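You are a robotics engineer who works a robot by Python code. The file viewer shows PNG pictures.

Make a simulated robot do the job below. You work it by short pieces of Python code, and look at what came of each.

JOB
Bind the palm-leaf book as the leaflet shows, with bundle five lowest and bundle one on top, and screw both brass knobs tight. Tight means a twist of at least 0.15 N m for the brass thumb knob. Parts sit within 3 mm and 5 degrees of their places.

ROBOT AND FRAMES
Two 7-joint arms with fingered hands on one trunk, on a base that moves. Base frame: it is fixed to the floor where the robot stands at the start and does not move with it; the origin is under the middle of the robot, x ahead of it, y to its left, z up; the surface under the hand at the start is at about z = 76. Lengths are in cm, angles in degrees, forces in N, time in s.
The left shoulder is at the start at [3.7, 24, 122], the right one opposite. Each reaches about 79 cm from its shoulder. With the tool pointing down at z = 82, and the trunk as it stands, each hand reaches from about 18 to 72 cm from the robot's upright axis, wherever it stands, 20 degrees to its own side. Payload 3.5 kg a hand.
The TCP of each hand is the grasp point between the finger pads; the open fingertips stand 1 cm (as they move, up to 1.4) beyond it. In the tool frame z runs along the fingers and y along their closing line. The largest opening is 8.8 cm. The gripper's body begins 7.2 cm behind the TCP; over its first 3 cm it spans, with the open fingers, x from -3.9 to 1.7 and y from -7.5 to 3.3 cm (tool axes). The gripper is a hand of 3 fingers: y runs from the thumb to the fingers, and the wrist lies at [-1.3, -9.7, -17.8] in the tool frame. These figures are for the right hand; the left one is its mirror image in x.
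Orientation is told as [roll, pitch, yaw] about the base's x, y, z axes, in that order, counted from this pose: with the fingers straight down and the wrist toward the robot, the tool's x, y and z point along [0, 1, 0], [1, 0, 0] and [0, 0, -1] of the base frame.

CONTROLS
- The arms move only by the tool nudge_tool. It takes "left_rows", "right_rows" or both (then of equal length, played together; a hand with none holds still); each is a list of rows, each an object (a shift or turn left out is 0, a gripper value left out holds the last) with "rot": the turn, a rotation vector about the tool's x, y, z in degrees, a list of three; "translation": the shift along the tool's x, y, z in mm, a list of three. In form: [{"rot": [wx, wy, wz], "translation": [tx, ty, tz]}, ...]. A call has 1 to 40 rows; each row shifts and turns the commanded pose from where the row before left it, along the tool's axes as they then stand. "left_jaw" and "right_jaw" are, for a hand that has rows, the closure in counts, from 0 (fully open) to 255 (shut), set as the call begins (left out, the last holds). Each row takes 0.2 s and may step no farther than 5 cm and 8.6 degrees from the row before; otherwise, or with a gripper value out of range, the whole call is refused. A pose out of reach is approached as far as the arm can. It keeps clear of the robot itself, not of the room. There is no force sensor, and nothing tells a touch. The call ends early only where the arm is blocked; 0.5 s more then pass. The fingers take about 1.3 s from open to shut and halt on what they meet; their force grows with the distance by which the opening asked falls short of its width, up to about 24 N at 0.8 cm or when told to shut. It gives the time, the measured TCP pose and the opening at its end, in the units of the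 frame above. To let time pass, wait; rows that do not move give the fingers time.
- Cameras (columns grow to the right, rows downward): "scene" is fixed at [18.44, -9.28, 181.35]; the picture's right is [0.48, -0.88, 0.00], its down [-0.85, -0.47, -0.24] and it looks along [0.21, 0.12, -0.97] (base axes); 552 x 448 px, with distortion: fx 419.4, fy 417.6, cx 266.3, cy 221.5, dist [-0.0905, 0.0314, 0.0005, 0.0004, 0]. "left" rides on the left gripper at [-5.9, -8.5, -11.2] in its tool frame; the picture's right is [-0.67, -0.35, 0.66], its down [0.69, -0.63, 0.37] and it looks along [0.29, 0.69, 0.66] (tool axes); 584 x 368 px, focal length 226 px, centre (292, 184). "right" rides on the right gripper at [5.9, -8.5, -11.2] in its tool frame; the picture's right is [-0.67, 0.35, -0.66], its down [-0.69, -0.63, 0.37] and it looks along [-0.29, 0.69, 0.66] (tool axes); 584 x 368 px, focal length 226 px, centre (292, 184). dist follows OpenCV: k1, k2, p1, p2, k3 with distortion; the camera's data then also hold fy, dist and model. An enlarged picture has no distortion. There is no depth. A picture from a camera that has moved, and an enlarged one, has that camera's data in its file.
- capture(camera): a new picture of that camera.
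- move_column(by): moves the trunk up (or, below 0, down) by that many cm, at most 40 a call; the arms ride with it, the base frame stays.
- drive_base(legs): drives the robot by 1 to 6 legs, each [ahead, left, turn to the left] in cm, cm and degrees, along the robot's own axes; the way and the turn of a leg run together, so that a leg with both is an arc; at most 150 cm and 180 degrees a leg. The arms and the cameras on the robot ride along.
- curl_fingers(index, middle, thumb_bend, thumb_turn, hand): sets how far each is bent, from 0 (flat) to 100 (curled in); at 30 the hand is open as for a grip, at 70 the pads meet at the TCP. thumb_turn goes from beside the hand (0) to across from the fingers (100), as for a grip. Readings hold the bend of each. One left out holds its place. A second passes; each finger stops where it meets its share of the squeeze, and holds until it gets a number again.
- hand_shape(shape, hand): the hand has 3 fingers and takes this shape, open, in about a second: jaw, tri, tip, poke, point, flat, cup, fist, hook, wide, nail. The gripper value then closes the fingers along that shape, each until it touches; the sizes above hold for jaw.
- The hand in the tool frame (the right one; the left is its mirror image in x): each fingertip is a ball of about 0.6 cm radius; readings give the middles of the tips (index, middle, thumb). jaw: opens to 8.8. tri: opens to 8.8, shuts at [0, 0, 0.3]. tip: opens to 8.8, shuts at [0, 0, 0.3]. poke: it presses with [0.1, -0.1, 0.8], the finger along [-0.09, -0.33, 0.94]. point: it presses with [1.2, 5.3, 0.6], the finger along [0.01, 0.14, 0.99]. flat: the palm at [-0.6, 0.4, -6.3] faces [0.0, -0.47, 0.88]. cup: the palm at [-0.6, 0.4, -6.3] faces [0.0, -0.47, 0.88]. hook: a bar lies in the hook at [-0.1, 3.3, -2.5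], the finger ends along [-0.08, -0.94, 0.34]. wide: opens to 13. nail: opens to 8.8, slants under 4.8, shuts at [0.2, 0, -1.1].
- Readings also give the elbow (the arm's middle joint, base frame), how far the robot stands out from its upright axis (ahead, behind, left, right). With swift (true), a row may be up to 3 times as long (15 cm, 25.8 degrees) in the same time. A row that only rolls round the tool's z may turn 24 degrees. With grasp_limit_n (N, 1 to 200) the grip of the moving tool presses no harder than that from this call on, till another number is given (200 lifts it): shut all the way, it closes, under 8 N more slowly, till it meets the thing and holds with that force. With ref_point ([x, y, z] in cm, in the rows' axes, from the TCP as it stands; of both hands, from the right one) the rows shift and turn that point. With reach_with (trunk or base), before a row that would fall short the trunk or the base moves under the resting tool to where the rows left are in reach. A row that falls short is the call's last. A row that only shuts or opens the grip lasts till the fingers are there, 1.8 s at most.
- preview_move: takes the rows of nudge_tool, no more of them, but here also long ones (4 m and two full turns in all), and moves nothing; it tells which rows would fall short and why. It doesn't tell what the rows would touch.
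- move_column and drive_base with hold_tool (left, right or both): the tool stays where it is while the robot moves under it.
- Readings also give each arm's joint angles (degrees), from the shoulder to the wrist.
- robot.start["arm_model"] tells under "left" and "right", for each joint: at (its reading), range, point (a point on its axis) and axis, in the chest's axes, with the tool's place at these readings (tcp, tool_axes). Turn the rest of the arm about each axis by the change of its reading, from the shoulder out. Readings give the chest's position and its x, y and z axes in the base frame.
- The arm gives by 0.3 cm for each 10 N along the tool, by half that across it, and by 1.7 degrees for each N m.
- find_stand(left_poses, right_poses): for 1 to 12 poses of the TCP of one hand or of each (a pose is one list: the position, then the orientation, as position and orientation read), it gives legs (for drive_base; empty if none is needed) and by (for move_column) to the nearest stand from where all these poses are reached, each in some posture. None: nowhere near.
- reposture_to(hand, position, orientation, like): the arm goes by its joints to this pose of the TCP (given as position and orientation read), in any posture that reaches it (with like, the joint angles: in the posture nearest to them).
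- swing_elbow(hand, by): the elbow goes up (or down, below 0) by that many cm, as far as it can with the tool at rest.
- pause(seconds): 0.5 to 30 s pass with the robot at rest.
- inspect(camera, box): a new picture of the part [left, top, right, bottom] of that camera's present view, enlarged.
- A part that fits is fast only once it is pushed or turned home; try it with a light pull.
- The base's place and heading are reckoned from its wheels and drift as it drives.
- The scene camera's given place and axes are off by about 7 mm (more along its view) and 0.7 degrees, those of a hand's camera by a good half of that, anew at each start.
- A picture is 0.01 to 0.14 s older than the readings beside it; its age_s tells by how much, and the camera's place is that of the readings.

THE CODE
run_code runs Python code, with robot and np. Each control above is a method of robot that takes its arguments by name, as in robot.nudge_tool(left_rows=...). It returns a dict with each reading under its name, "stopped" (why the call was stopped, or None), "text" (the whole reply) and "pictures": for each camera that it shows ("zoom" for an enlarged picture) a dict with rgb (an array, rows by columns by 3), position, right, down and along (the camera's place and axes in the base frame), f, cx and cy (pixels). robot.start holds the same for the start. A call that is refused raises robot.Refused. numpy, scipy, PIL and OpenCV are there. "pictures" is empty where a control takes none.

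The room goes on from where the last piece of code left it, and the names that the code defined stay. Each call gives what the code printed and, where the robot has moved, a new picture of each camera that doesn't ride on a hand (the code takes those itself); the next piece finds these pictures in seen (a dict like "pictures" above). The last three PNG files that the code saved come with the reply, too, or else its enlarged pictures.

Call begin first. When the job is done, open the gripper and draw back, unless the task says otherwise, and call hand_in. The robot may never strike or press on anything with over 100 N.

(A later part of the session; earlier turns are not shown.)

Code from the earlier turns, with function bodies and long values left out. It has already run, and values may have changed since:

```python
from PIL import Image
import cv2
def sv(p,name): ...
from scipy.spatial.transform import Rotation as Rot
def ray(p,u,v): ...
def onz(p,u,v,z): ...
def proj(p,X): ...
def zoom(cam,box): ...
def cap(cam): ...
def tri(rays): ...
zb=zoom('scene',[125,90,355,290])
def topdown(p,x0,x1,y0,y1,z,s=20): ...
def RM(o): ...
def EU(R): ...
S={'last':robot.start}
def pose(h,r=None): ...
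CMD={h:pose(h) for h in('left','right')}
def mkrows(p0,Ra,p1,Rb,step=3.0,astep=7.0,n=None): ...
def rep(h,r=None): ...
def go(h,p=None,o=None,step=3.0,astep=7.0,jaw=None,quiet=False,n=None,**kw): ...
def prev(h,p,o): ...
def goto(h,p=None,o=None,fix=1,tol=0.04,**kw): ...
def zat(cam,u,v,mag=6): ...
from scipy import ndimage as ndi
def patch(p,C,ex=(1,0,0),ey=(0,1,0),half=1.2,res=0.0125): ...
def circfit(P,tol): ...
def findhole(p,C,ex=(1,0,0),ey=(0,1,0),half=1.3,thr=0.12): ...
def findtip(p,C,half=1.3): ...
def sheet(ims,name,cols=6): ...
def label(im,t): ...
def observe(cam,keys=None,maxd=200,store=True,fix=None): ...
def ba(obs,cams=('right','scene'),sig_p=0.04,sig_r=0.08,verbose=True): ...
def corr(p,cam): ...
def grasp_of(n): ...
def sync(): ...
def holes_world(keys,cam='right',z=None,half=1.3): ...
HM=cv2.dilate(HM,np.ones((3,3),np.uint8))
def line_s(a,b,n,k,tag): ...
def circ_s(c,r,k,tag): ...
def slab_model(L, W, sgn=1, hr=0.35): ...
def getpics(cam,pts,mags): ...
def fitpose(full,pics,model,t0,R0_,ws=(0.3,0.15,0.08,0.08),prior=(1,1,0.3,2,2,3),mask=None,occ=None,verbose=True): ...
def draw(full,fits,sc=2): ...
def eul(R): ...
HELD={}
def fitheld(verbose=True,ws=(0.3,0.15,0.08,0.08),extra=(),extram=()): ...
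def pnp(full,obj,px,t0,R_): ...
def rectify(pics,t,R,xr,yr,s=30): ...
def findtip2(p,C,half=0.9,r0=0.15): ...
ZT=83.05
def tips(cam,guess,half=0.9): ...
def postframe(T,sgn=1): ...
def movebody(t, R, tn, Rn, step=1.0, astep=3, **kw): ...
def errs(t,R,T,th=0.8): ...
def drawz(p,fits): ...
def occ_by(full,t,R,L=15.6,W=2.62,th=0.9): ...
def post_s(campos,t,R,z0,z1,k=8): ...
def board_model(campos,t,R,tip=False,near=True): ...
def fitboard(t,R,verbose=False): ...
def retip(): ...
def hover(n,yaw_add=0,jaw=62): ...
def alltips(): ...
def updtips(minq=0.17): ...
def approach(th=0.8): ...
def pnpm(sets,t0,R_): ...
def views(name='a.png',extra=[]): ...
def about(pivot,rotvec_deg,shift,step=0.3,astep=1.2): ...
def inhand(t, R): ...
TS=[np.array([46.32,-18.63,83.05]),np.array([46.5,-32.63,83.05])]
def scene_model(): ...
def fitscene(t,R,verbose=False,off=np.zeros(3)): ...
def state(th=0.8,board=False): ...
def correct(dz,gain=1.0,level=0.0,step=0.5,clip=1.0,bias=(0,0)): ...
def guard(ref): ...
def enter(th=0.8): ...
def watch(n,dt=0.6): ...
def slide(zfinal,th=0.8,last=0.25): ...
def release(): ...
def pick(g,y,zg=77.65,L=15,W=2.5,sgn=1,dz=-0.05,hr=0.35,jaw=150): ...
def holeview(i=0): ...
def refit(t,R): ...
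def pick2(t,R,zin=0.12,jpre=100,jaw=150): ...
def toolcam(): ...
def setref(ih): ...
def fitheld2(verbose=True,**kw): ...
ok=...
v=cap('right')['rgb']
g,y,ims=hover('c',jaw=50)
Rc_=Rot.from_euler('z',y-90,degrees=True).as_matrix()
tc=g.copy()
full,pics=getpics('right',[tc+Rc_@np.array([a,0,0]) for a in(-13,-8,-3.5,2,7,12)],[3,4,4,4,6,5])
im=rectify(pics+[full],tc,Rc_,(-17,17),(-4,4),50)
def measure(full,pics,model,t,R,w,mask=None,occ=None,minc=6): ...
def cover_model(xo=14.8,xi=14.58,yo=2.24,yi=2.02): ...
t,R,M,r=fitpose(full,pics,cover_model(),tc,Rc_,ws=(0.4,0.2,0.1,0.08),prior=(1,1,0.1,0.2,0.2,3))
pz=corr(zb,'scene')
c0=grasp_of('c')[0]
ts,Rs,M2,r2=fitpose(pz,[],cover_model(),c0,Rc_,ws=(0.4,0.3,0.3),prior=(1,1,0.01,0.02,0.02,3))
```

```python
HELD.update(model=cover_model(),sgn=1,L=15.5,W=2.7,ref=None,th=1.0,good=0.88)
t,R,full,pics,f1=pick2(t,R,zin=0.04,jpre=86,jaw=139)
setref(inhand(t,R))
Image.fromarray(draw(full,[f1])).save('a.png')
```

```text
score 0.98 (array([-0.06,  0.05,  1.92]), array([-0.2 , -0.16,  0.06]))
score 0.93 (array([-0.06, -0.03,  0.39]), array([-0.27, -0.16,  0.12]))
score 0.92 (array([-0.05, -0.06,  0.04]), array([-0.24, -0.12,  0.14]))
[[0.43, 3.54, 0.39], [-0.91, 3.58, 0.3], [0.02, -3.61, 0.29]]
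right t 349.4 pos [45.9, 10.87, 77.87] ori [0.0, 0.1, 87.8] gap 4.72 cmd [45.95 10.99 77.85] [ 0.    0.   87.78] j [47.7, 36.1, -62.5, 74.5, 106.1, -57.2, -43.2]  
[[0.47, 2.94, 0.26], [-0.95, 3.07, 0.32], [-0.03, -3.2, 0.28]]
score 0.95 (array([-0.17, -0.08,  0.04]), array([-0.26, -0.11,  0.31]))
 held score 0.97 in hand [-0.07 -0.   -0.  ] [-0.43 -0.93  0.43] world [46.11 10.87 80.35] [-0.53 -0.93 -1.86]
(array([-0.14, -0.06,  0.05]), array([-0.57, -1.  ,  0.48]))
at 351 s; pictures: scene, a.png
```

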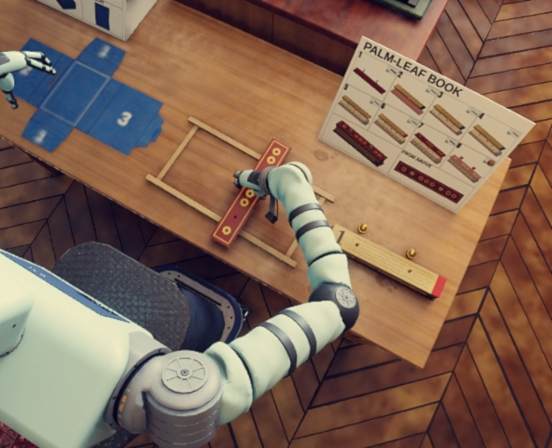

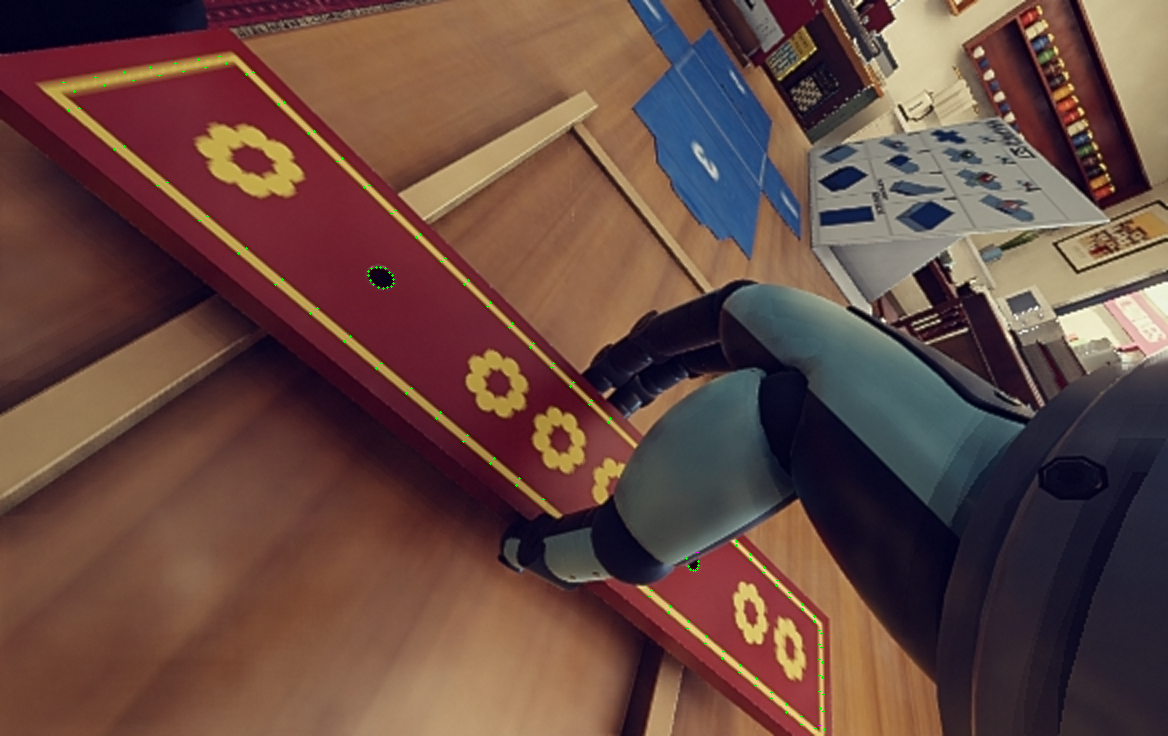

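```python
p=CMD['right'][0];go('right',[p[0],p[1],89],step=2,quiet=True)
go('right',[45,-3,89],step=2,quiet=True)
go('right',[46.5,-26.6,88],[0,0,1],step=1.5,astep=4)
S['off']=np.array([0.1,-0.08,0])
approach(1.0)
sheet([S['full']['rgb']]+[drawz(p,[S['f2']]) for p in S['pss'][::2]],'b.png',3);sheet(holeview(),'v.png')
```

```text
right t 359.5 pos [46.63, -26.81, 88.0] ori [0.3, 0.1, 1.3] gap 4.69 cmd [ 46.5 -26.6  88. ] [0. 0. 1.] j [31.3, 86.3, -55.0, 95.3, 71.5, -31.3, 41.0]  
 held score 0.93 world [ 46.56 -26.83  88.  ] [ -0.53   0.14 -88.62]
held 0.96 [-0.1  -0.07  0.08] [-0.58  0.15  0.17] tilt [0.19 0.41] | scene(125) d[ 0.1  -0.12] [ 0.14 -0.11  2.13] [ 0.14 -0.11  2.03]
  -> [46.33, -26.61, 85.58] [-0.5, -0.3, 0.8] 4.69 
held 0.97 [-0.09 -0.07  0.08] [-0.55 -0.11  0.18] tilt [-0.08 -0.5 ] | scene(115) d[ 0.12 -0.14] [-0.04  0.    1.37] [-0.05  0.01  1.49]
  -> [46.45, -26.65, 84.83] [-0.5, -0.3, 0.8] 4.69 
held 0.96 [-0.1  -0.07  0.09] [-0.56  0.18  0.18] tilt [-0.09 -0.22] | scene(123) d[-0.03 -0.09] [ 0.06 -0.05  0.67] [ 0.06 -0.05  0.73]
  -> [46.4, -26.58, 84.66] [-0.5, -0.3, 0.8] 4.69 
held 0.96 [-0.1  -0.07  0.08] [-0.57  0.08  0.18] tilt [-0.09 -0.27] | scene(130) d[ 0.03 -0.15] [-0.01  0.03  0.53] [-0.02  0.03  0.59]
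at 362 s; pictures: scene, b.png, v.png
```

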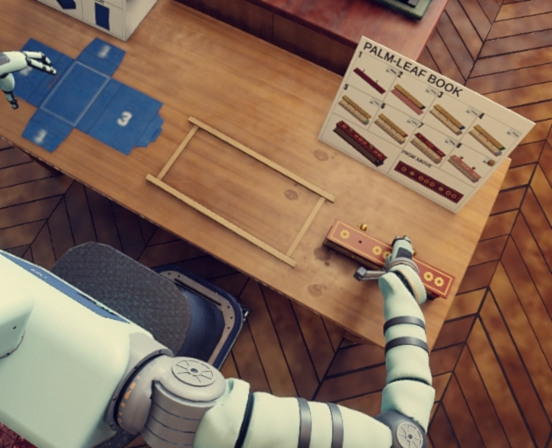

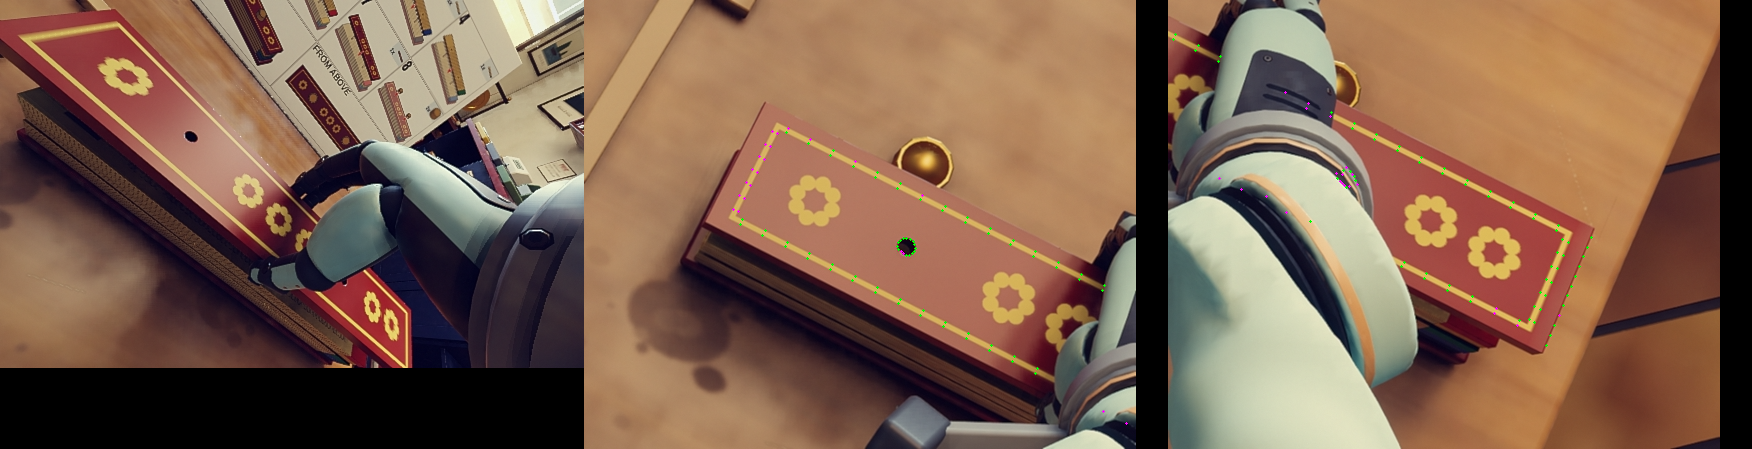

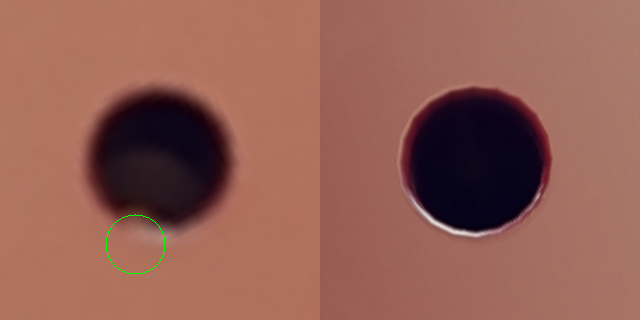

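```python
ok=enter(1.0);print(ok)
v=holeview()
if ok: ok=slide(6.3-4.0,1.0,last=0.15);print(ok)
sheet(v+[cap('right')['rgb']],'v.png',3)
```

```text
-> [46.31, -26.33, 84.41] [-0.5, -0.3, 0.8] 4.69 
held 0.95 [-0.1  -0.07  0.08] [-0.58  0.1   0.17] tilt [-0.17 -0.35] | scene(112) d[0.03 0.09] [-0.06  0.1   0.38] [-0.08  0.11  0.47]
  -> [46.44, -26.63, 83.89] [-0.5, -0.3, 0.8] 4.69 
held 0.97 [-0.1  -0.07  0.08] [-0.57  0.1   0.17] tilt [-0.18 -0.42] | scene(128) d[ 0.05 -0.06] [ 0.04 -0.1  -0.31] [ 0.03 -0.1  -0.21]
  -> [46.41, -26.52, 83.57] [-0.5, -0.3, 0.8] 4.69 
held 0.94 [-0.1  -0.07  0.08] [-0.57  0.15  0.18] tilt [-0.18 -0.28] | scene(123) d[ 0.1  -0.19] [ 0.1   0.01 -0.66] [ 0.07  0.01 -0.59]
  -> [46.36, -26.54, 83.17] [-0.5, -0.3, 0.8] 4.69 
held 0.97 [-0.1  -0.07  0.08] [-0.59  0.13  0.17] tilt [-0.15 -0.36] | scene(127) d[ 0.12 -0.14] [-0.05  0.05 -1.  ] [-0.07  0.05 -0.92]
  -> [46.42, -26.43, 82.84] [-0.5, -0.3, 0.8] 4.69 
held 0.95 [-0.11 -0.08  0.08] [-0.47  0.66  0.16] tilt [-0.04  0.2 ] | scene(132) d[ 0.17 -0.13] [-0.04 -0.03 -1.24] [-0.03 -0.03 -1.29]
  -> [46.38, -26.6, 82.43] [-0.5, -0.3, 0.8] 4.7 
held 0.97 [-0.12 -0.08  0.07] [-0.44  0.74  0.01] tilt [-0.02  0.32] | scene(131) d[ 0.15 -0.11] [ 0.03 -0.   -1.52] [-0.   0.  -1.6]
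True
  -> [46.33, -26.56, 81.97] [-0.5, -0.3, 0.8] 4.69 
held 0.96 [-0.12 -0.09  0.08] [-0.38  0.72 -0.01] tilt [-0.01  0.28] | scene(120) d[ 0.06 -0.05] [-0.01 -0.02 -2.04] [-0.08 -0.02 -2.11]
True
at 368 s; pictures: scene, v.png
```

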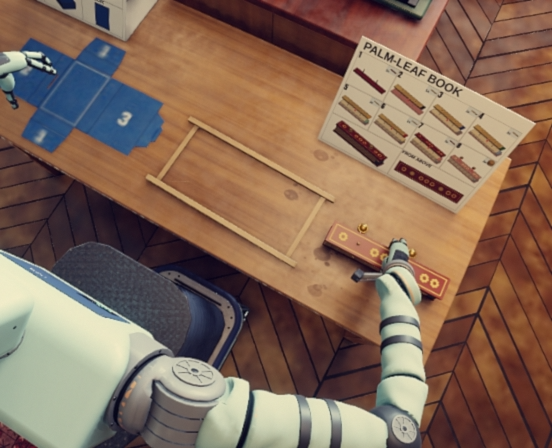

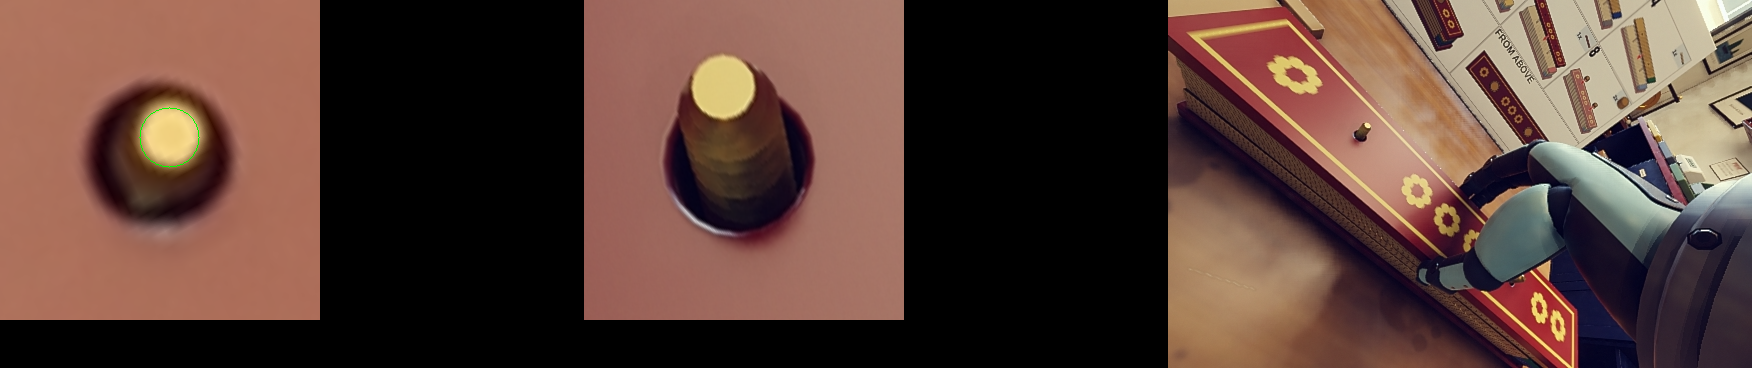

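```python
go('right',jaw=50,n=5,quiet=True)
p=CMD['right'][0];go('right',p+[0,0,3],step=1,quiet=True);go('right',[p[0],p[1],92],step=2,quiet=True)
go('right',[46,-8,93],[0,0,80])
ims2=updtips();zs=zoom('scene',[315,215,455,310])
r=robot.drive_base(legs=[[0,-26,0]]);S['last']=r;sync();print(r['robot x, y, heading'],r['stopped']);rep('right');rep('left')
go('right',[52,-32.4,88],[0,0,90])
p=cap('right');sheet([zs['rgb'],p['rgb']],'a.png')
```

```text
right t 375.2 pos [46.18, -7.99, 92.7] ori [0.1, -0.3, 80.3] gap 7.21 cmd [46. -8. 93.] [ 0.  0. 80.] j [45.5, 69.5, -50.6, 91.2, 130.2, -69.7, -43.7]  
spacing 14.000567958817236
[0.34, -5.91, 0.5] None
right t 377.6 pos [46.63, -33.78, 92.83] ori [0.1, -0.3, 80.4] gap 7.21 cmd [ 46.63 -33.78  92.83] [ 0.1 -0.3 80.4] j [45.5, 69.5, -50.6, 91.1, 130.3, -69.8, -43.8]  
left t 377.6 pos [36.2, 28.13, 109.88] ori [-0.2, -0.1, -10.1] gap 8.22 cmd [ 36.2   28.13 109.88] [ -0.2  -0.1 -10.1] j [-7.4, 90.2, 23.1, 134.7, 101.1, -79.3, 58.1]  
right t 379.3 pos [52.17, -32.43, 87.97] ori [0.1, 0.1, 90.0] gap 7.21 cmd [ 52.  -32.4  88. ] [ 0.  0. 90.] j [52.1, 52.7, -52.5, 64.7, 133.6, -82.6, -57.7]
at 379 s; pictures: scene, a.png
```

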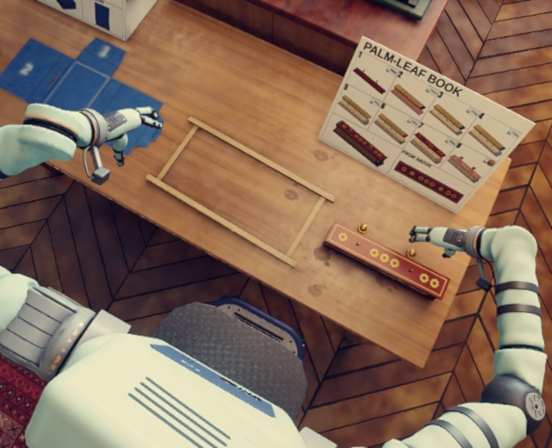

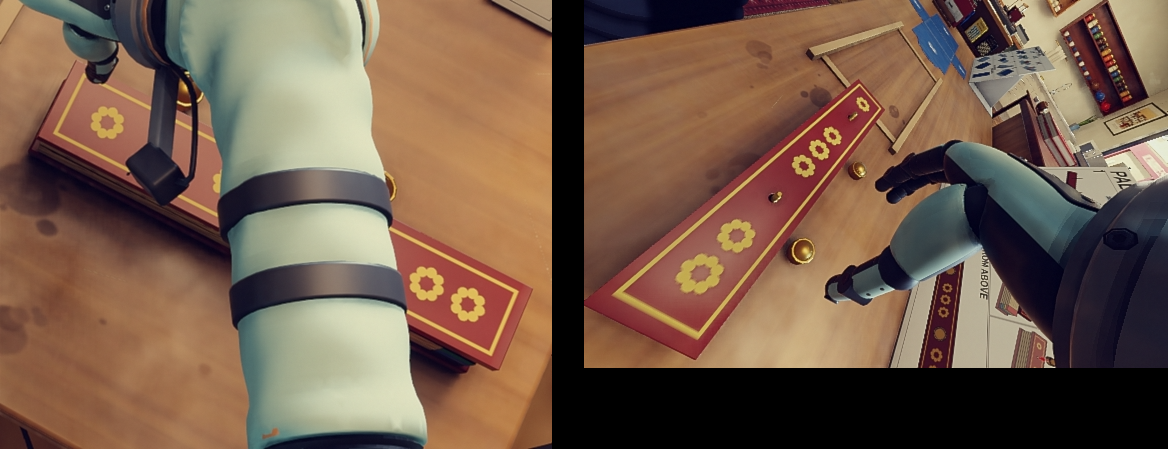

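```python
ims2=updtips()
p=corr(cap('right'),'right');u,v=proj(p,[52,-32.4,77])[0];zk=corr(zat('right',u,v),'right')
ps=corr(cap('scene'),'scene');u,v=proj(ps,[52,-32.4,77])[0];zs=corr(zat('scene',u,v),'scene')
sheet([zk['rgb'],zs['rgb']],'a.png')
ims=[]
for z in(77.2,77.5):
    for pp in(zk,zs):
        im,n,res=patch(pp,[52,-32.4,z],ex=(0,-1,0),ey=(-1,0,0),half=2,res=0.01)
        for k in range(0,400,50):cv2.line(im,(k,0),(k,8),(255,255,255));cv2.line(im,(0,k),(8,k),(255,255,255))
        ims.append(im)
sheet(ims,'b.png',4)
for sh in('tri','jaw'):
    r=robot.hand_shape(shape=sh,hand='right');S['last']=r
    for j in(120,170,200,230):
        r=go('right',jaw=j,n=5,quiet=True);print(sh,j,r['right_finger_gap'],r['right_fingertips'])
```

```text
tip 0 moved [ 0.01 -0.  ] 0.2465440034866333
tip 1 moved [ 0.02 -0.01] 0.24618446826934814
spacing 14.010158855071461
tri 120 4.67 [[0.73, 2.85, 0.36], [-0.72, 2.9, 0.29], [-0.06, -3.02, 0.33]]
tri 170 2.92 [[0.75, 1.96, 0.36], [-0.75, 2.15, 0.24], [-0.03, -2.2, 0.15]]
tri 200 2.03 [[0.66, 1.5, 0.34], [-0.84, 1.6, 0.29], [-0.06, -1.57, 0.2]]
tri 230 0.83 [[0.76, 1.01, 0.27], [-0.66, 0.94, 0.3], [0.08, -1.19, 0.22]]
jaw 120 4.64 [[0.47, 2.9, 0.27], [-0.82, 2.94, 0.24], [-0.05, -2.96, 0.29]]
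jaw 170 2.99 [[0.43, 2.01, 0.27], [-0.91, 2.1, 0.33], [-0.02, -2.08, 0.24]]
jaw 200 1.74 [[0.52, 1.63, 0.35], [-0.85, 1.49, 0.43], [-0.05, -1.62, 0.31]]
jaw 230 0.98 [[0.49, 0.95, 0.36], [-0.92, 0.97, 0.32], [0.02, -1.11, 0.23]]
at 395 s; pictures: scene, a.png, b.png
```

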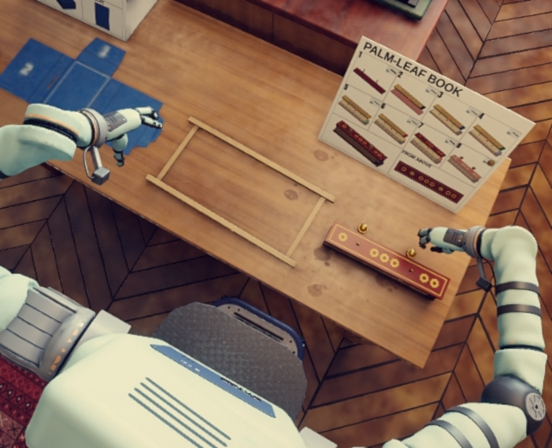

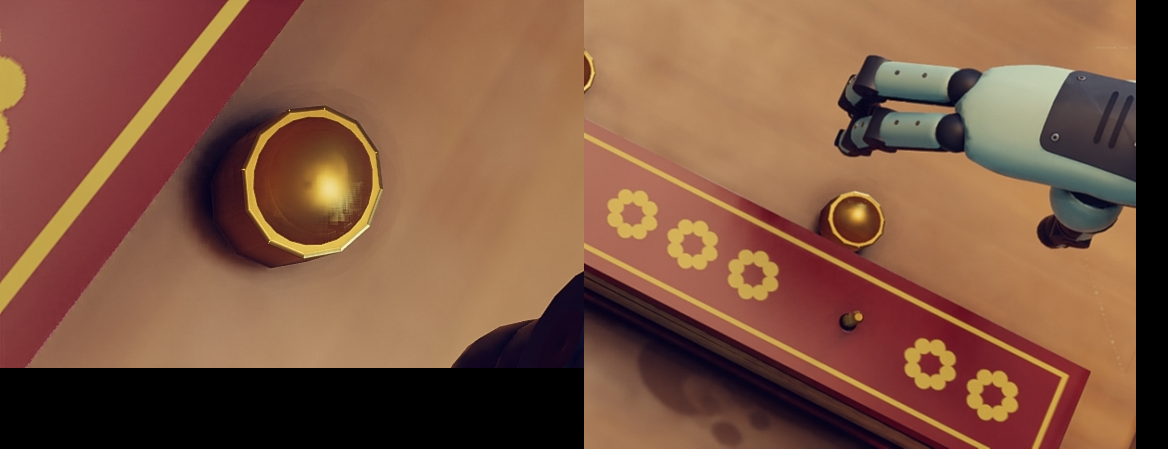

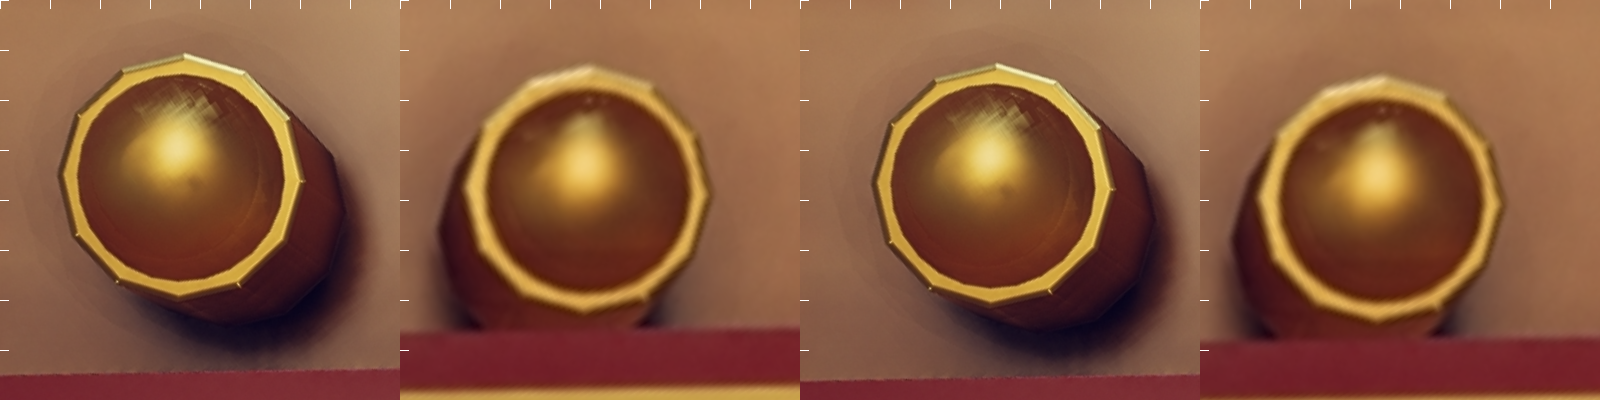

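```python
def prevpath(h,wps):
    p0,Ra=CMD[h];rows=[];marks=[]
    for P,O in wps:
        P=np.array(P,float);Rb=RM(O);rv=Rot.from_matrix(Ra.T@Rb).as_rotvec()
        rows.append({'rot':[float(a) for a in np.degrees(rv)],'translation':[float(a) for a in Ra.T@(P-p0)*10]});p0,Ra=P,Rb
    return robot.preview_move(**{h+'_rows':rows})['text'].split('\n')[0]
for P in([46.6,-32.6,83],[46.4,-18.6,83]):
    ys=[90,120,150,180,200,220,240,260];print(ys,prevpath('right',[(P,[0,0,y]) for y in ys]))
    ys=[90,60,30,0,-20,-40,-60,-80,-100];print(ys,prevpath('right',[(P,[0,0,y]) for y in ys]))
print(prevpath('right',[([52.1,-32.3,77],[0,0,90]),([52.1,-18.5,77],[0,0,90])]))
for roll in(-20,-35,-50):
    print(roll,prevpath('left',[([42,5,98],[0,0,0]),([46,-8,90],[roll,0,0]),([46.3,-13,79.5],[roll,0,0])]))
print(prevpath('left',[([42,5,98],[0,0,-45]),([46,-8,90],[0,-30,-90]),([46.3,-10,79.5],[0,-30,-90])]))
```

```text
[90, 120, 150, 180, 200, 220, 240, 260] every row is in reach
[90, 60, 30, 0, -20, -40, -60, -80, -100] every row is in reach
[90, 120, 150, 180, 200, 220, 240, 260] every row is in reach
[90, 60, 30, 0, -20, -40, -60, -80, -100] right hand would fall short: row 9 (row 9: the arm would meet the robot's body; short by 0.0 cm and 8.0 degrees; another posture of the arm reaches the last pose; with reach_with the robot looks for a place from which the rows are in reach)
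every row is in reach
-20 every row is in reach
-35 every row is in reach
-50 every row is in reach
every row is in reach
at 395 s; pictures: scene
```

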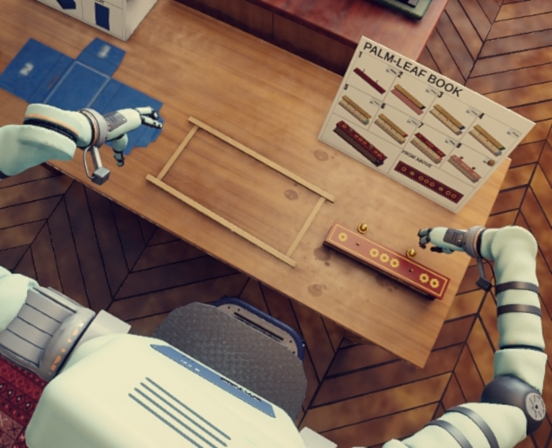

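```python
KM=circ_s([0,0,0],1.02,60,'+in')
def fitknob(t0,cam='right',prior=(1,1,0.03,0.05,0.05,0.01),R0k=np.eye(3),ws=(0.3,0.15,0.08),mask=None):
    full,pics=getpics(cam,[t0],[6]);best=None
    for d in([0,0],[.25,0],[-.25,0],[0,.25],[0,-.25]):
        t,R,M,r=fitpose(full,pics,KM,t0+np.array([d[0],d[1],0]),R0k,ws=ws,prior=prior,mask=mask,verbose=False)
        n=np.sum(np.abs(r)<0.025)
        if best is None or n>best[0]:best=(n,t,R,M,r)
    n,t,R,M,r=best
    return t,R,n,drawz(pics[0],[(M,r)]),full
r=robot.hand_shape(shape='tri',hand='right');S['last']=r
go('right',jaw=125,n=3,quiet=True)
K=np.array([52.24,-32.21,77.2])
go('right',[K[0],K[1],81],[0,0,90],step=1.5)
t,R,n,im1,full=fitknob(K);print(t,n,inhand(t,np.eye(3))[0])
t2,R2,n,im2,full=fitknob(t,prior=(1,1,1,0.05,0.05,0.01));print(t2,n)
sheet([im1,full['rgb']],'a.png')
```

```text
right t 398.8 pos [52.26, -32.17, 81.06] ori [0.2, 0.1, 90.0] gap 4.44 cmd [ 52.24 -32.21  81.  ] [ 0.  0. 90.] j [49.5, 43.5, -51.6, 51.2, 130.2, -80.5, -67.7]  
[ 52.09 -32.17  77.27] 48 [ 0.13 -0.09  3.71]
[ 52.06 -32.22  77.36] 49
at 399 s; pictures: scene, a.png
```

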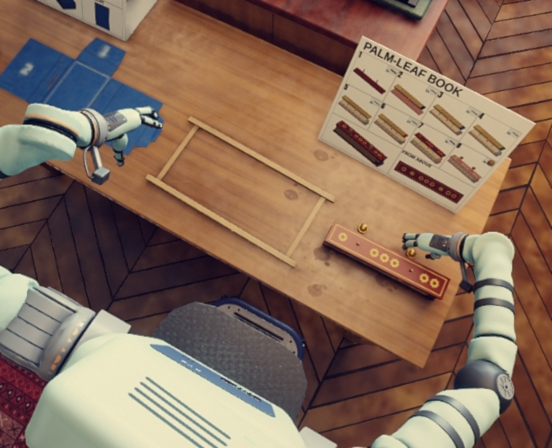

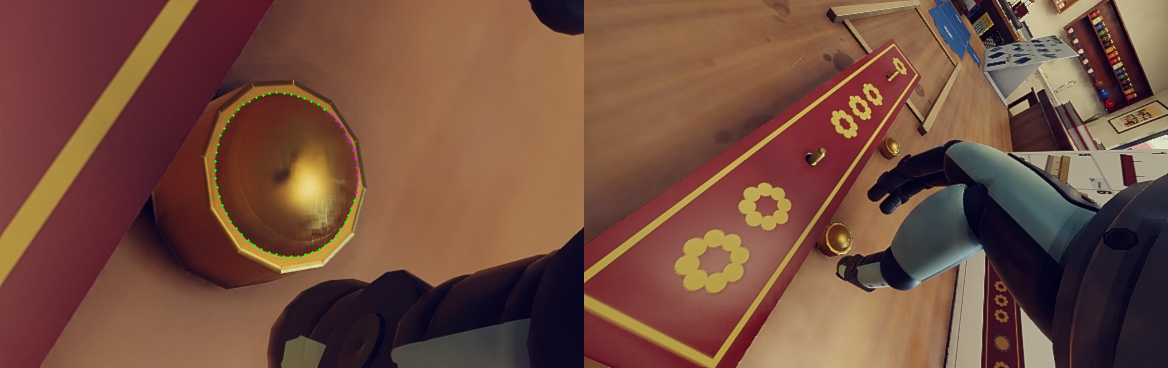

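```python
def fitknob(t0,cam='right',prior=(1,1,0.01,0.05,0.05,0.01),R0k=np.eye(3),ws=(0.3,0.15,0.08),mask=None):
    full,pics=getpics(cam,[t0],[6]);best=None
    d=t0-full['position'];d[2]=0;d/=np.linalg.norm(d)
    km=[m for m in KM if (R0k@m[1])@d<0.55] if cam!='scene' else KM
    for d in([0,0],[.25,0],[-.25,0],[0,.25],[0,-.25]):
        try:t,R,M,r=fitpose(full,pics,km,t0+np.array([d[0],d[1],0]),R0k,ws=ws,prior=prior,mask=mask,verbose=False)
        except Exception as ex:continue
        n=np.sum(np.abs(r)<0.02)
        if best is None or n>best[0]:best=(n,t,R,M,r)
    n,t,R,M,r=best
    return t,R,n,drawz(pics[0],[(M,r)]),full
def knob_down(K,zin=-0.08):
    ims=[]
    for i in range(5):
        t,R,n,im,full=fitknob(K);ih=inhand(t,np.eye(3))[0];print(t,n,ih);ims.append(im);K=np.r_[t[:2],K[2]]
        assert n>18 and np.abs(ih[:2]).max()<0.6
        rem=ih[2]-zin
        if abs(rem)<0.08 and np.abs(ih[:2]-[0,0.03]).max()<0.15:break
        pc,Rc=CMD['right'];dzz=min(rem-0.5,2.0) if rem>1.0 else rem*0.9
        go('right',pc+Rc@np.array([0.7*ih[0],0.7*(ih[1]-0.03),dzz]),step=0.5,quiet=True)
    return K,ims,full
K=np.array([52.1,-32.2,77.25])
K,ims,full=knob_down(K);rep('right')
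sheet(ims[-3:]+[full['rgb']],'a.png',2)
```

```text
[ 52.09 -32.17  77.25] 41 [ 0.13 -0.09  3.72]
[ 52.02 -32.22  77.25] 31 [-0.03  0.06  1.82]
[ 52.06 -32.29  77.25] 20 [0.06 0.04 0.22]
[ 52.06 -32.34  77.25] 18 [ 0.09  0.07 -0.08]
Traceback (most recent call last):
  File "code85", line 23, in <module>
    K,ims,full=knob_down(K);rep('right')
               ~~~~~~~~~^^^
  File "code85", line 16, in knob_down
    assert n>18 and np.abs(ih[:2]).max()<0.6
           ^^^^^^^^^^^^^^^^^^^^^^^^^^^^^^^^^
AssertionError
at 402 s; pictures: scene, 2522_zoom.png, 2526_zoom.png, 2530_zoom.png
```

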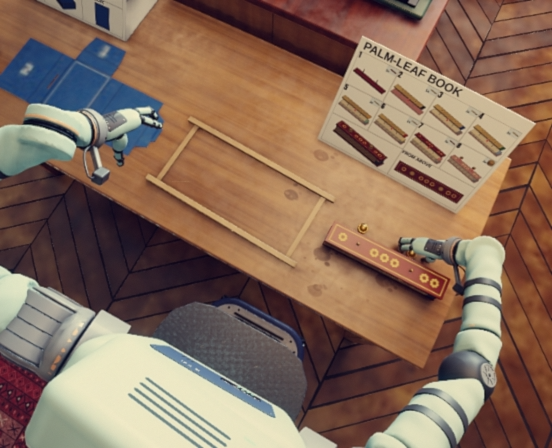

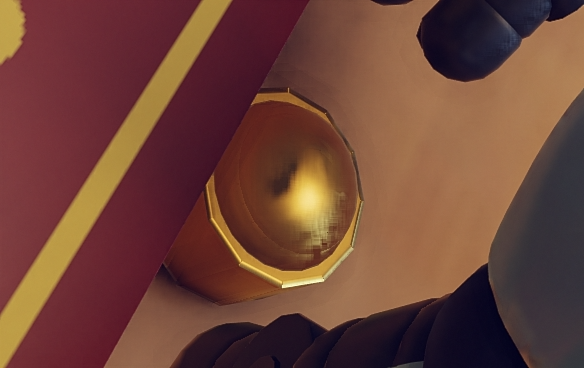

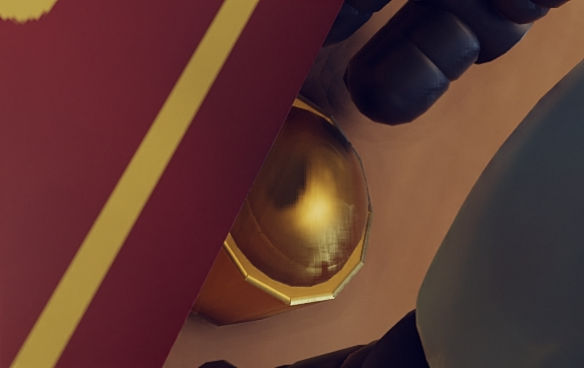

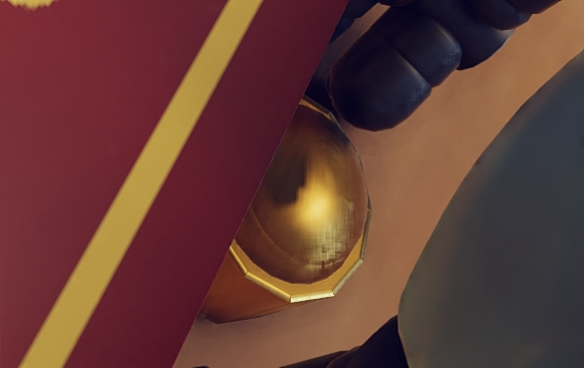

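```python
go('right',jaw=172,n=3);print(S['last']['right_fingertips'])
go('right',jaw=214,n=6);print(S['last']['right_fingertips'])
go('right',CMD['right'][0]+[0,0,2.4],step=0.6)
go('right',CMD['right'][0]+[0,0,6],step=1.2);print(S['last']['right_fingertips'])
pt,Rt=toolcam()
t,R,n,im,full=fitknob(pt+Rt@np.array([0,0.05,-0.08]));print(n,inhand(t,np.eye(3))[0])
t,R,n,im2,full=fitknob(t,prior=(1,1,0.3,5,5,0.01));print(n,inhand(t,np.eye(3))[0],eul(R))
sheet([im,full['rgb'],zat('right',280,225,3)['rgb']],'a.png',3)
```

```text
right t 403.1 pos [52.08, -32.29, 77.21] ori [0.1, 0.1, 90.0] gap 2.69 cmd [ 52.12 -32.27  77.32] [ 0.  0. 90.] j [49.1, 37.7, -50.5, 40.3, 129.4, -80.4, -75.2]  
[[0.69, 2.02, 0.24], [-0.64, 1.93, 0.29], [-0.04, -2.06, 0.23]]
right t 405.1 pos [52.08, -32.29, 77.19] ori [0.1, 0.1, 90.0] gap 2.0 cmd [ 52.12 -32.27  77.32] [ 0.  0. 90.] j [49.1, 37.7, -50.5, 40.3, 129.4, -80.4, -75.3]  
[[0.75, 1.52, 0.37], [-0.75, 1.5, 0.28], [0.03, -1.38, 0.23]]
right t 406.4 pos [52.11, -32.36, 79.72] ori [0.1, 0.2, 90.0] gap 1.97 cmd [ 52.12 -32.27  79.72] [ 0.  0. 90.] j [48.8, 41.8, -50.4, 48.4, 129.1, -80.7, -69.7]  
right t 407.7 pos [52.01, -32.07, 85.63] ori [0.0, 0.2, 90.0] gap 1.97 cmd [ 52.12 -32.27  85.72] [ 0.  0. 90.] j [50.8, 50.1, -52.2, 62.0, 131.7, -81.3, -60.1]  
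[[0.75, 1.52, 0.37], [-0.75, 1.5, 0.28], [0.03, -1.38, 0.23]]
30 [ 0.12  0.02 -0.08]
30 [ 0.09  0.07 -0.01] [-0.47 -1.07  0.  ]
at 408 s; pictures: scene, a.png
```

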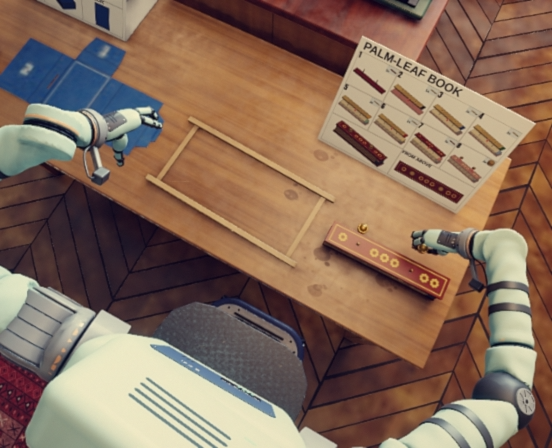

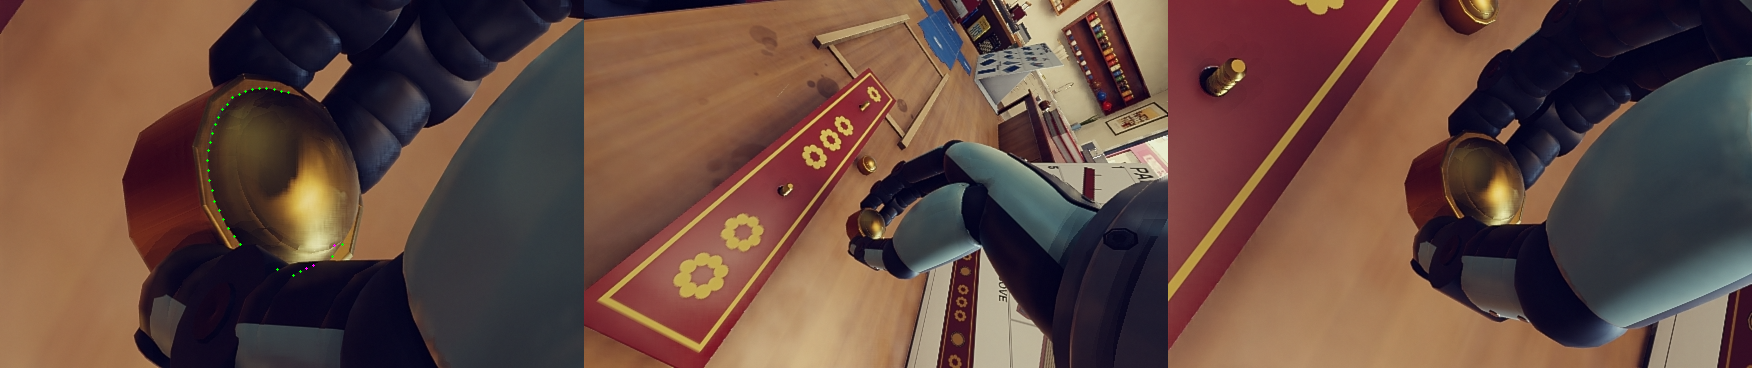

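```python
CM=[m for m in cover_model() if m[3][0]=='+']
CV={}
def fitcover(cam,t0=None,R0c=None,ws=(0.3,0.16,0.08),verbose=False):
    t0=CV[cam][0] if t0 is None else t0
    R0c=Rot.from_euler('z',eul(CV[cam][1] if R0c is None else R0c)[2],degrees=True).as_matrix()
    t0=np.r_[t0[:2],ZT-1.3]
    full,pics=getpics(cam,[t0+R0c@np.array([a,0,0]) for a in((-11,0,11) if cam=='scene' else(-13,-7,-1,6,13))],[6]*3 if cam=='scene' else [4]*5)
    pr=(1,1,0.002,0.01,0.01,3) if cam=='scene' else (1,1,0.25,0.2,0.2,3);best=None
    for d,a in(([0,0],0),([.4,0],0),([-.4,0],0),([0,.4],0),([0,-.4],0),([0,0],2),([0,0],-2)):
        t,R,M,r=fitpose(full,pics,CM,t0+R0c@np.array([d[0],d[1],0]),R0c@Rot.from_euler('z',a,degrees=True).as_matrix(),ws=ws if cam!='scene' else(0.4,0.2,0.14),prior=pr,mask=HM if cam=='right' else None,verbose=False)
        ok=np.abs(r)<0.03;n=ok.sum();nx=sum(1 for m,o in zip(M,ok) if o and m[3][1]=='x')
        if best is None or n>best[0]:best=(n,nx,t,R,M,r)
        if ok.mean()>0.85 and nx>=7:break
    n,nx,t,R,M,r=best
    return t,R,(n,nx,len(r)),full,pics,(M,r)
cS,RS=postframe(TS)
t,R,q,full,pics,f=fitcover('scene',cS,RS);CV['scene']=(t,R);print('scene',t,eul(R),q)
TC=[R.T@(T-t) for T in TS];print(TC)
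t,R,q,full,pics,f=fitcover('right',cS,RS);CV['right']=(t,R);print('right',t,eul(R),q)
X=t+R@TC[1];u,v=proj(full,X)[0];z=corr(zat('right',u,v),'right');Y,qq,vis=findtip2(z,X,0.5);print('tip R in cover',R.T@(Y-t),qq)
CMD['left']=pose('left')
go('left',[42,8,100],[-20,0,0],quiet=True);go('left',[46.2,-5,88],[-50,0,0],jaw=20)
pl=cap('left');u,v=proj(pl,[48,-31,84])[0];print(u,v)
sheet([vis,pl['rgb'],zat('left',u,v,4)['rgb']],'a.png',3)
```

```text
scene [ 46.43 -26.72  81.75] [ -0.     0.   -89.14] (np.int64(133), 14, 148)
[array([-8.09,  0.05,  1.3 ]), array([5.93, 0.06, 1.3 ])]
right [ 46.45 -26.35  81.83] [ -0.09   0.14 -89.03] (np.int64(148), 28, 148)
tip R in cover [6.07 0.1  1.3 ] 0.23221862316131592
left t 411.6 pos [46.04, -5.2, 87.87] ori [-49.8, 0.0, 0.0] gap 7.98 cmd [46.2 -5.  88. ] [-50.   0.   0.] j [25.7, 30.2, -43.8, 102.5, 39.7, -42.6, 83.6]  
485.6419241541946 185.67850780110837
at 412 s; pictures: scene, a.png
```

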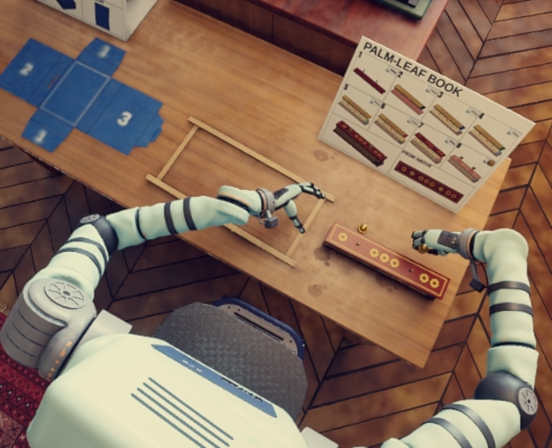

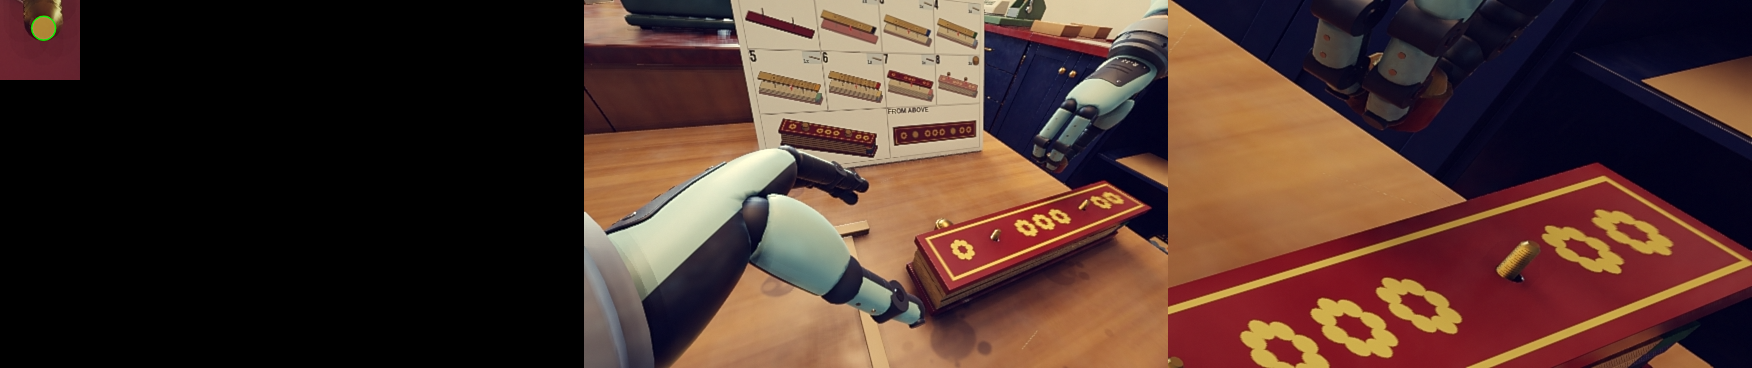

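```python
a=zoom('left',[315,235,425,325]);b=zoom('left',[400,225,500,295]);c=zoom('left',[480,190,580,260])
sheet([a['rgb'],b['rgb'],c['rgb']],'a.png',3)
t,R,q,full,pics,f=fitcover('left',cS,RS);CV['left']=(t,R);print('left',t,eul(R),q)
Rside=np.array([R[:,0],R[:,2],-R[:,1]]).T
im=rectify([a,b,c,full],t-2.5*R[:,1],Rside,(-16.5,16.5),(-6.8,0.8),55)
for k in range(8):
    zz=[0,-1,-1.8,-2.6,-3.4,-4.2,-5,-6][k];yy=int((0.8-zz)*55)
    for x0 in range(0,im.shape[1],200):cv2.line(im,(x0,yy),(x0+15,yy),(0,255,0),1)
Image.fromarray(im).save('b.png')
```

```text
left [ 46.51 -26.55  81.83] [ -0.    -0.05 -88.85] (np.int64(35), 12, 40)
at 412 s; pictures: a.png, b.png
```

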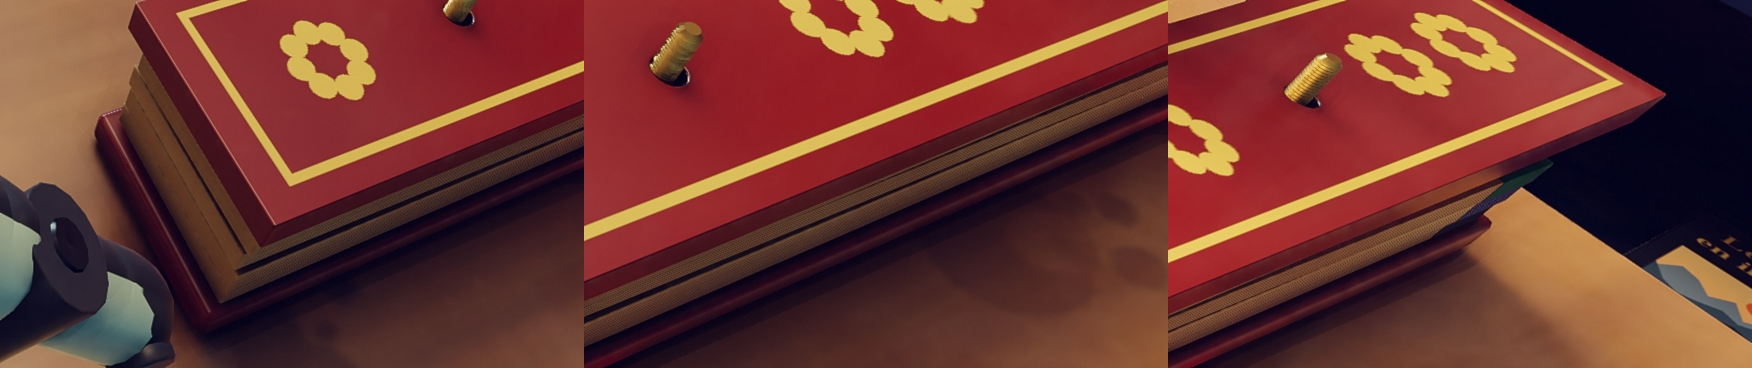

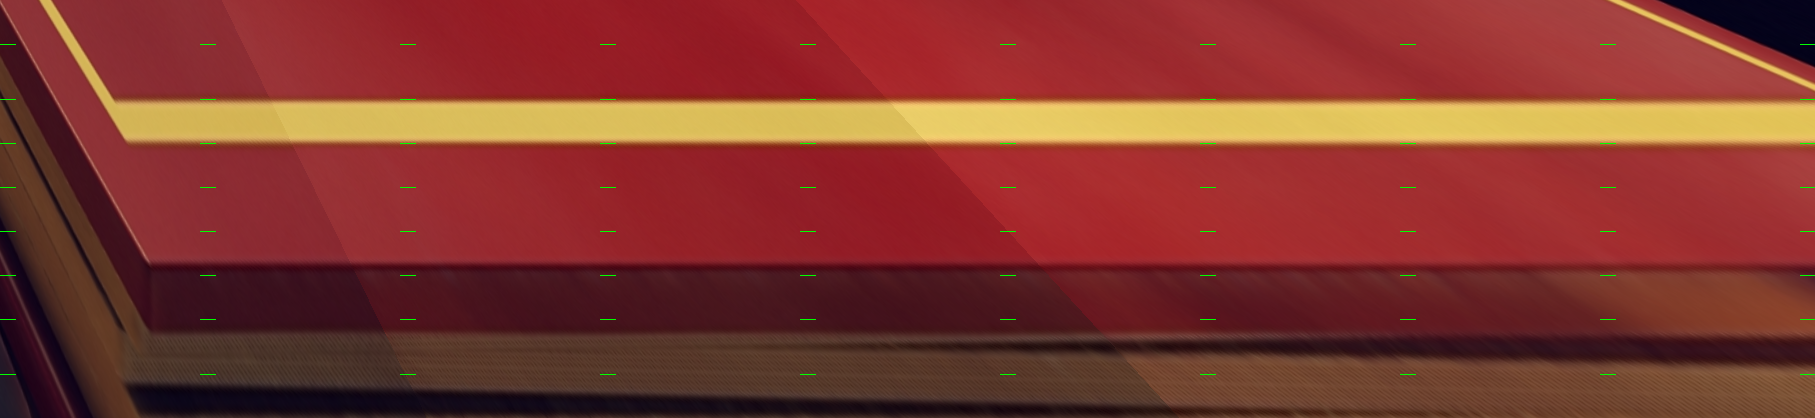

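```python
TC=[np.array([-8.05,0.08,1.17]),np.array([5.97,0.09,1.17])]
KZ={'z':-0.05,'xy':np.array([0.1,0.04])}
def kstate(i,th=1.3,scene=True):
    pt,Rt=toolcam()
    k,_,n,im,full=fitknob(pt+Rt@np.r_[KZ['xy'],KZ['z']],ws=(0.2,0.1,0.06));ih=Rt.T@(k-pt)
    t,R,q,full,pics,f=fitcover('right');CV['right']=(t,R)
    e=k-(t+R@TC[i]);e=R.T@e;e=Rot.from_euler('z',eul(R)[2],degrees=True).apply(e);e[2]-=th
    s=f'knob({n}) in hand {ih} | cover{tuple(int(a) for a in q)} yaw {eul(R)[2]:.1f} e {e}';ims=[im]
    S['ke']=e;S['k']=k
    if scene:
        g=np.r_[TS[i][:2]+e[:2],ZT+e[2]+th]
        ks,_,n2,im2,_=fitknob(g,'scene',ws=(0.3,0.2,0.15));es=ks-TS[i];es[2]=e[2]
        s+=f' | scene({n2}) {es[:2]}';ims.append(im2);S['kes']=es
    print(s);return ims
go('right',[46.6,-32.4,85.6],[0,0,90],step=1.2)
ims=kstate(1)
pl=cap('left');u,v=proj(pl,[46.6,-32.4,84])[0]
sheet(ims+[zat('left',u,v,6)['rgb']],'a.png',3)
```

```text
right t 413.0 pos [46.71, -32.26, 85.52] ori [0.0, 0.1, 90.0] gap 1.88 cmd [ 46.6 -32.4  85.6] [ 0.  0. 90.] j [43.4, 58.9, -52.2, 80.1, 128.5, -73.6, -56.3]  
knob(27) in hand [ 0.14 -0.05 -0.05] | cover(106, 17, 109) yaw -88.9 e [-0.12 -0.07  1.34] | scene(33) [-0.07  0.25]
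at 413 s; pictures: scene, a.png
```

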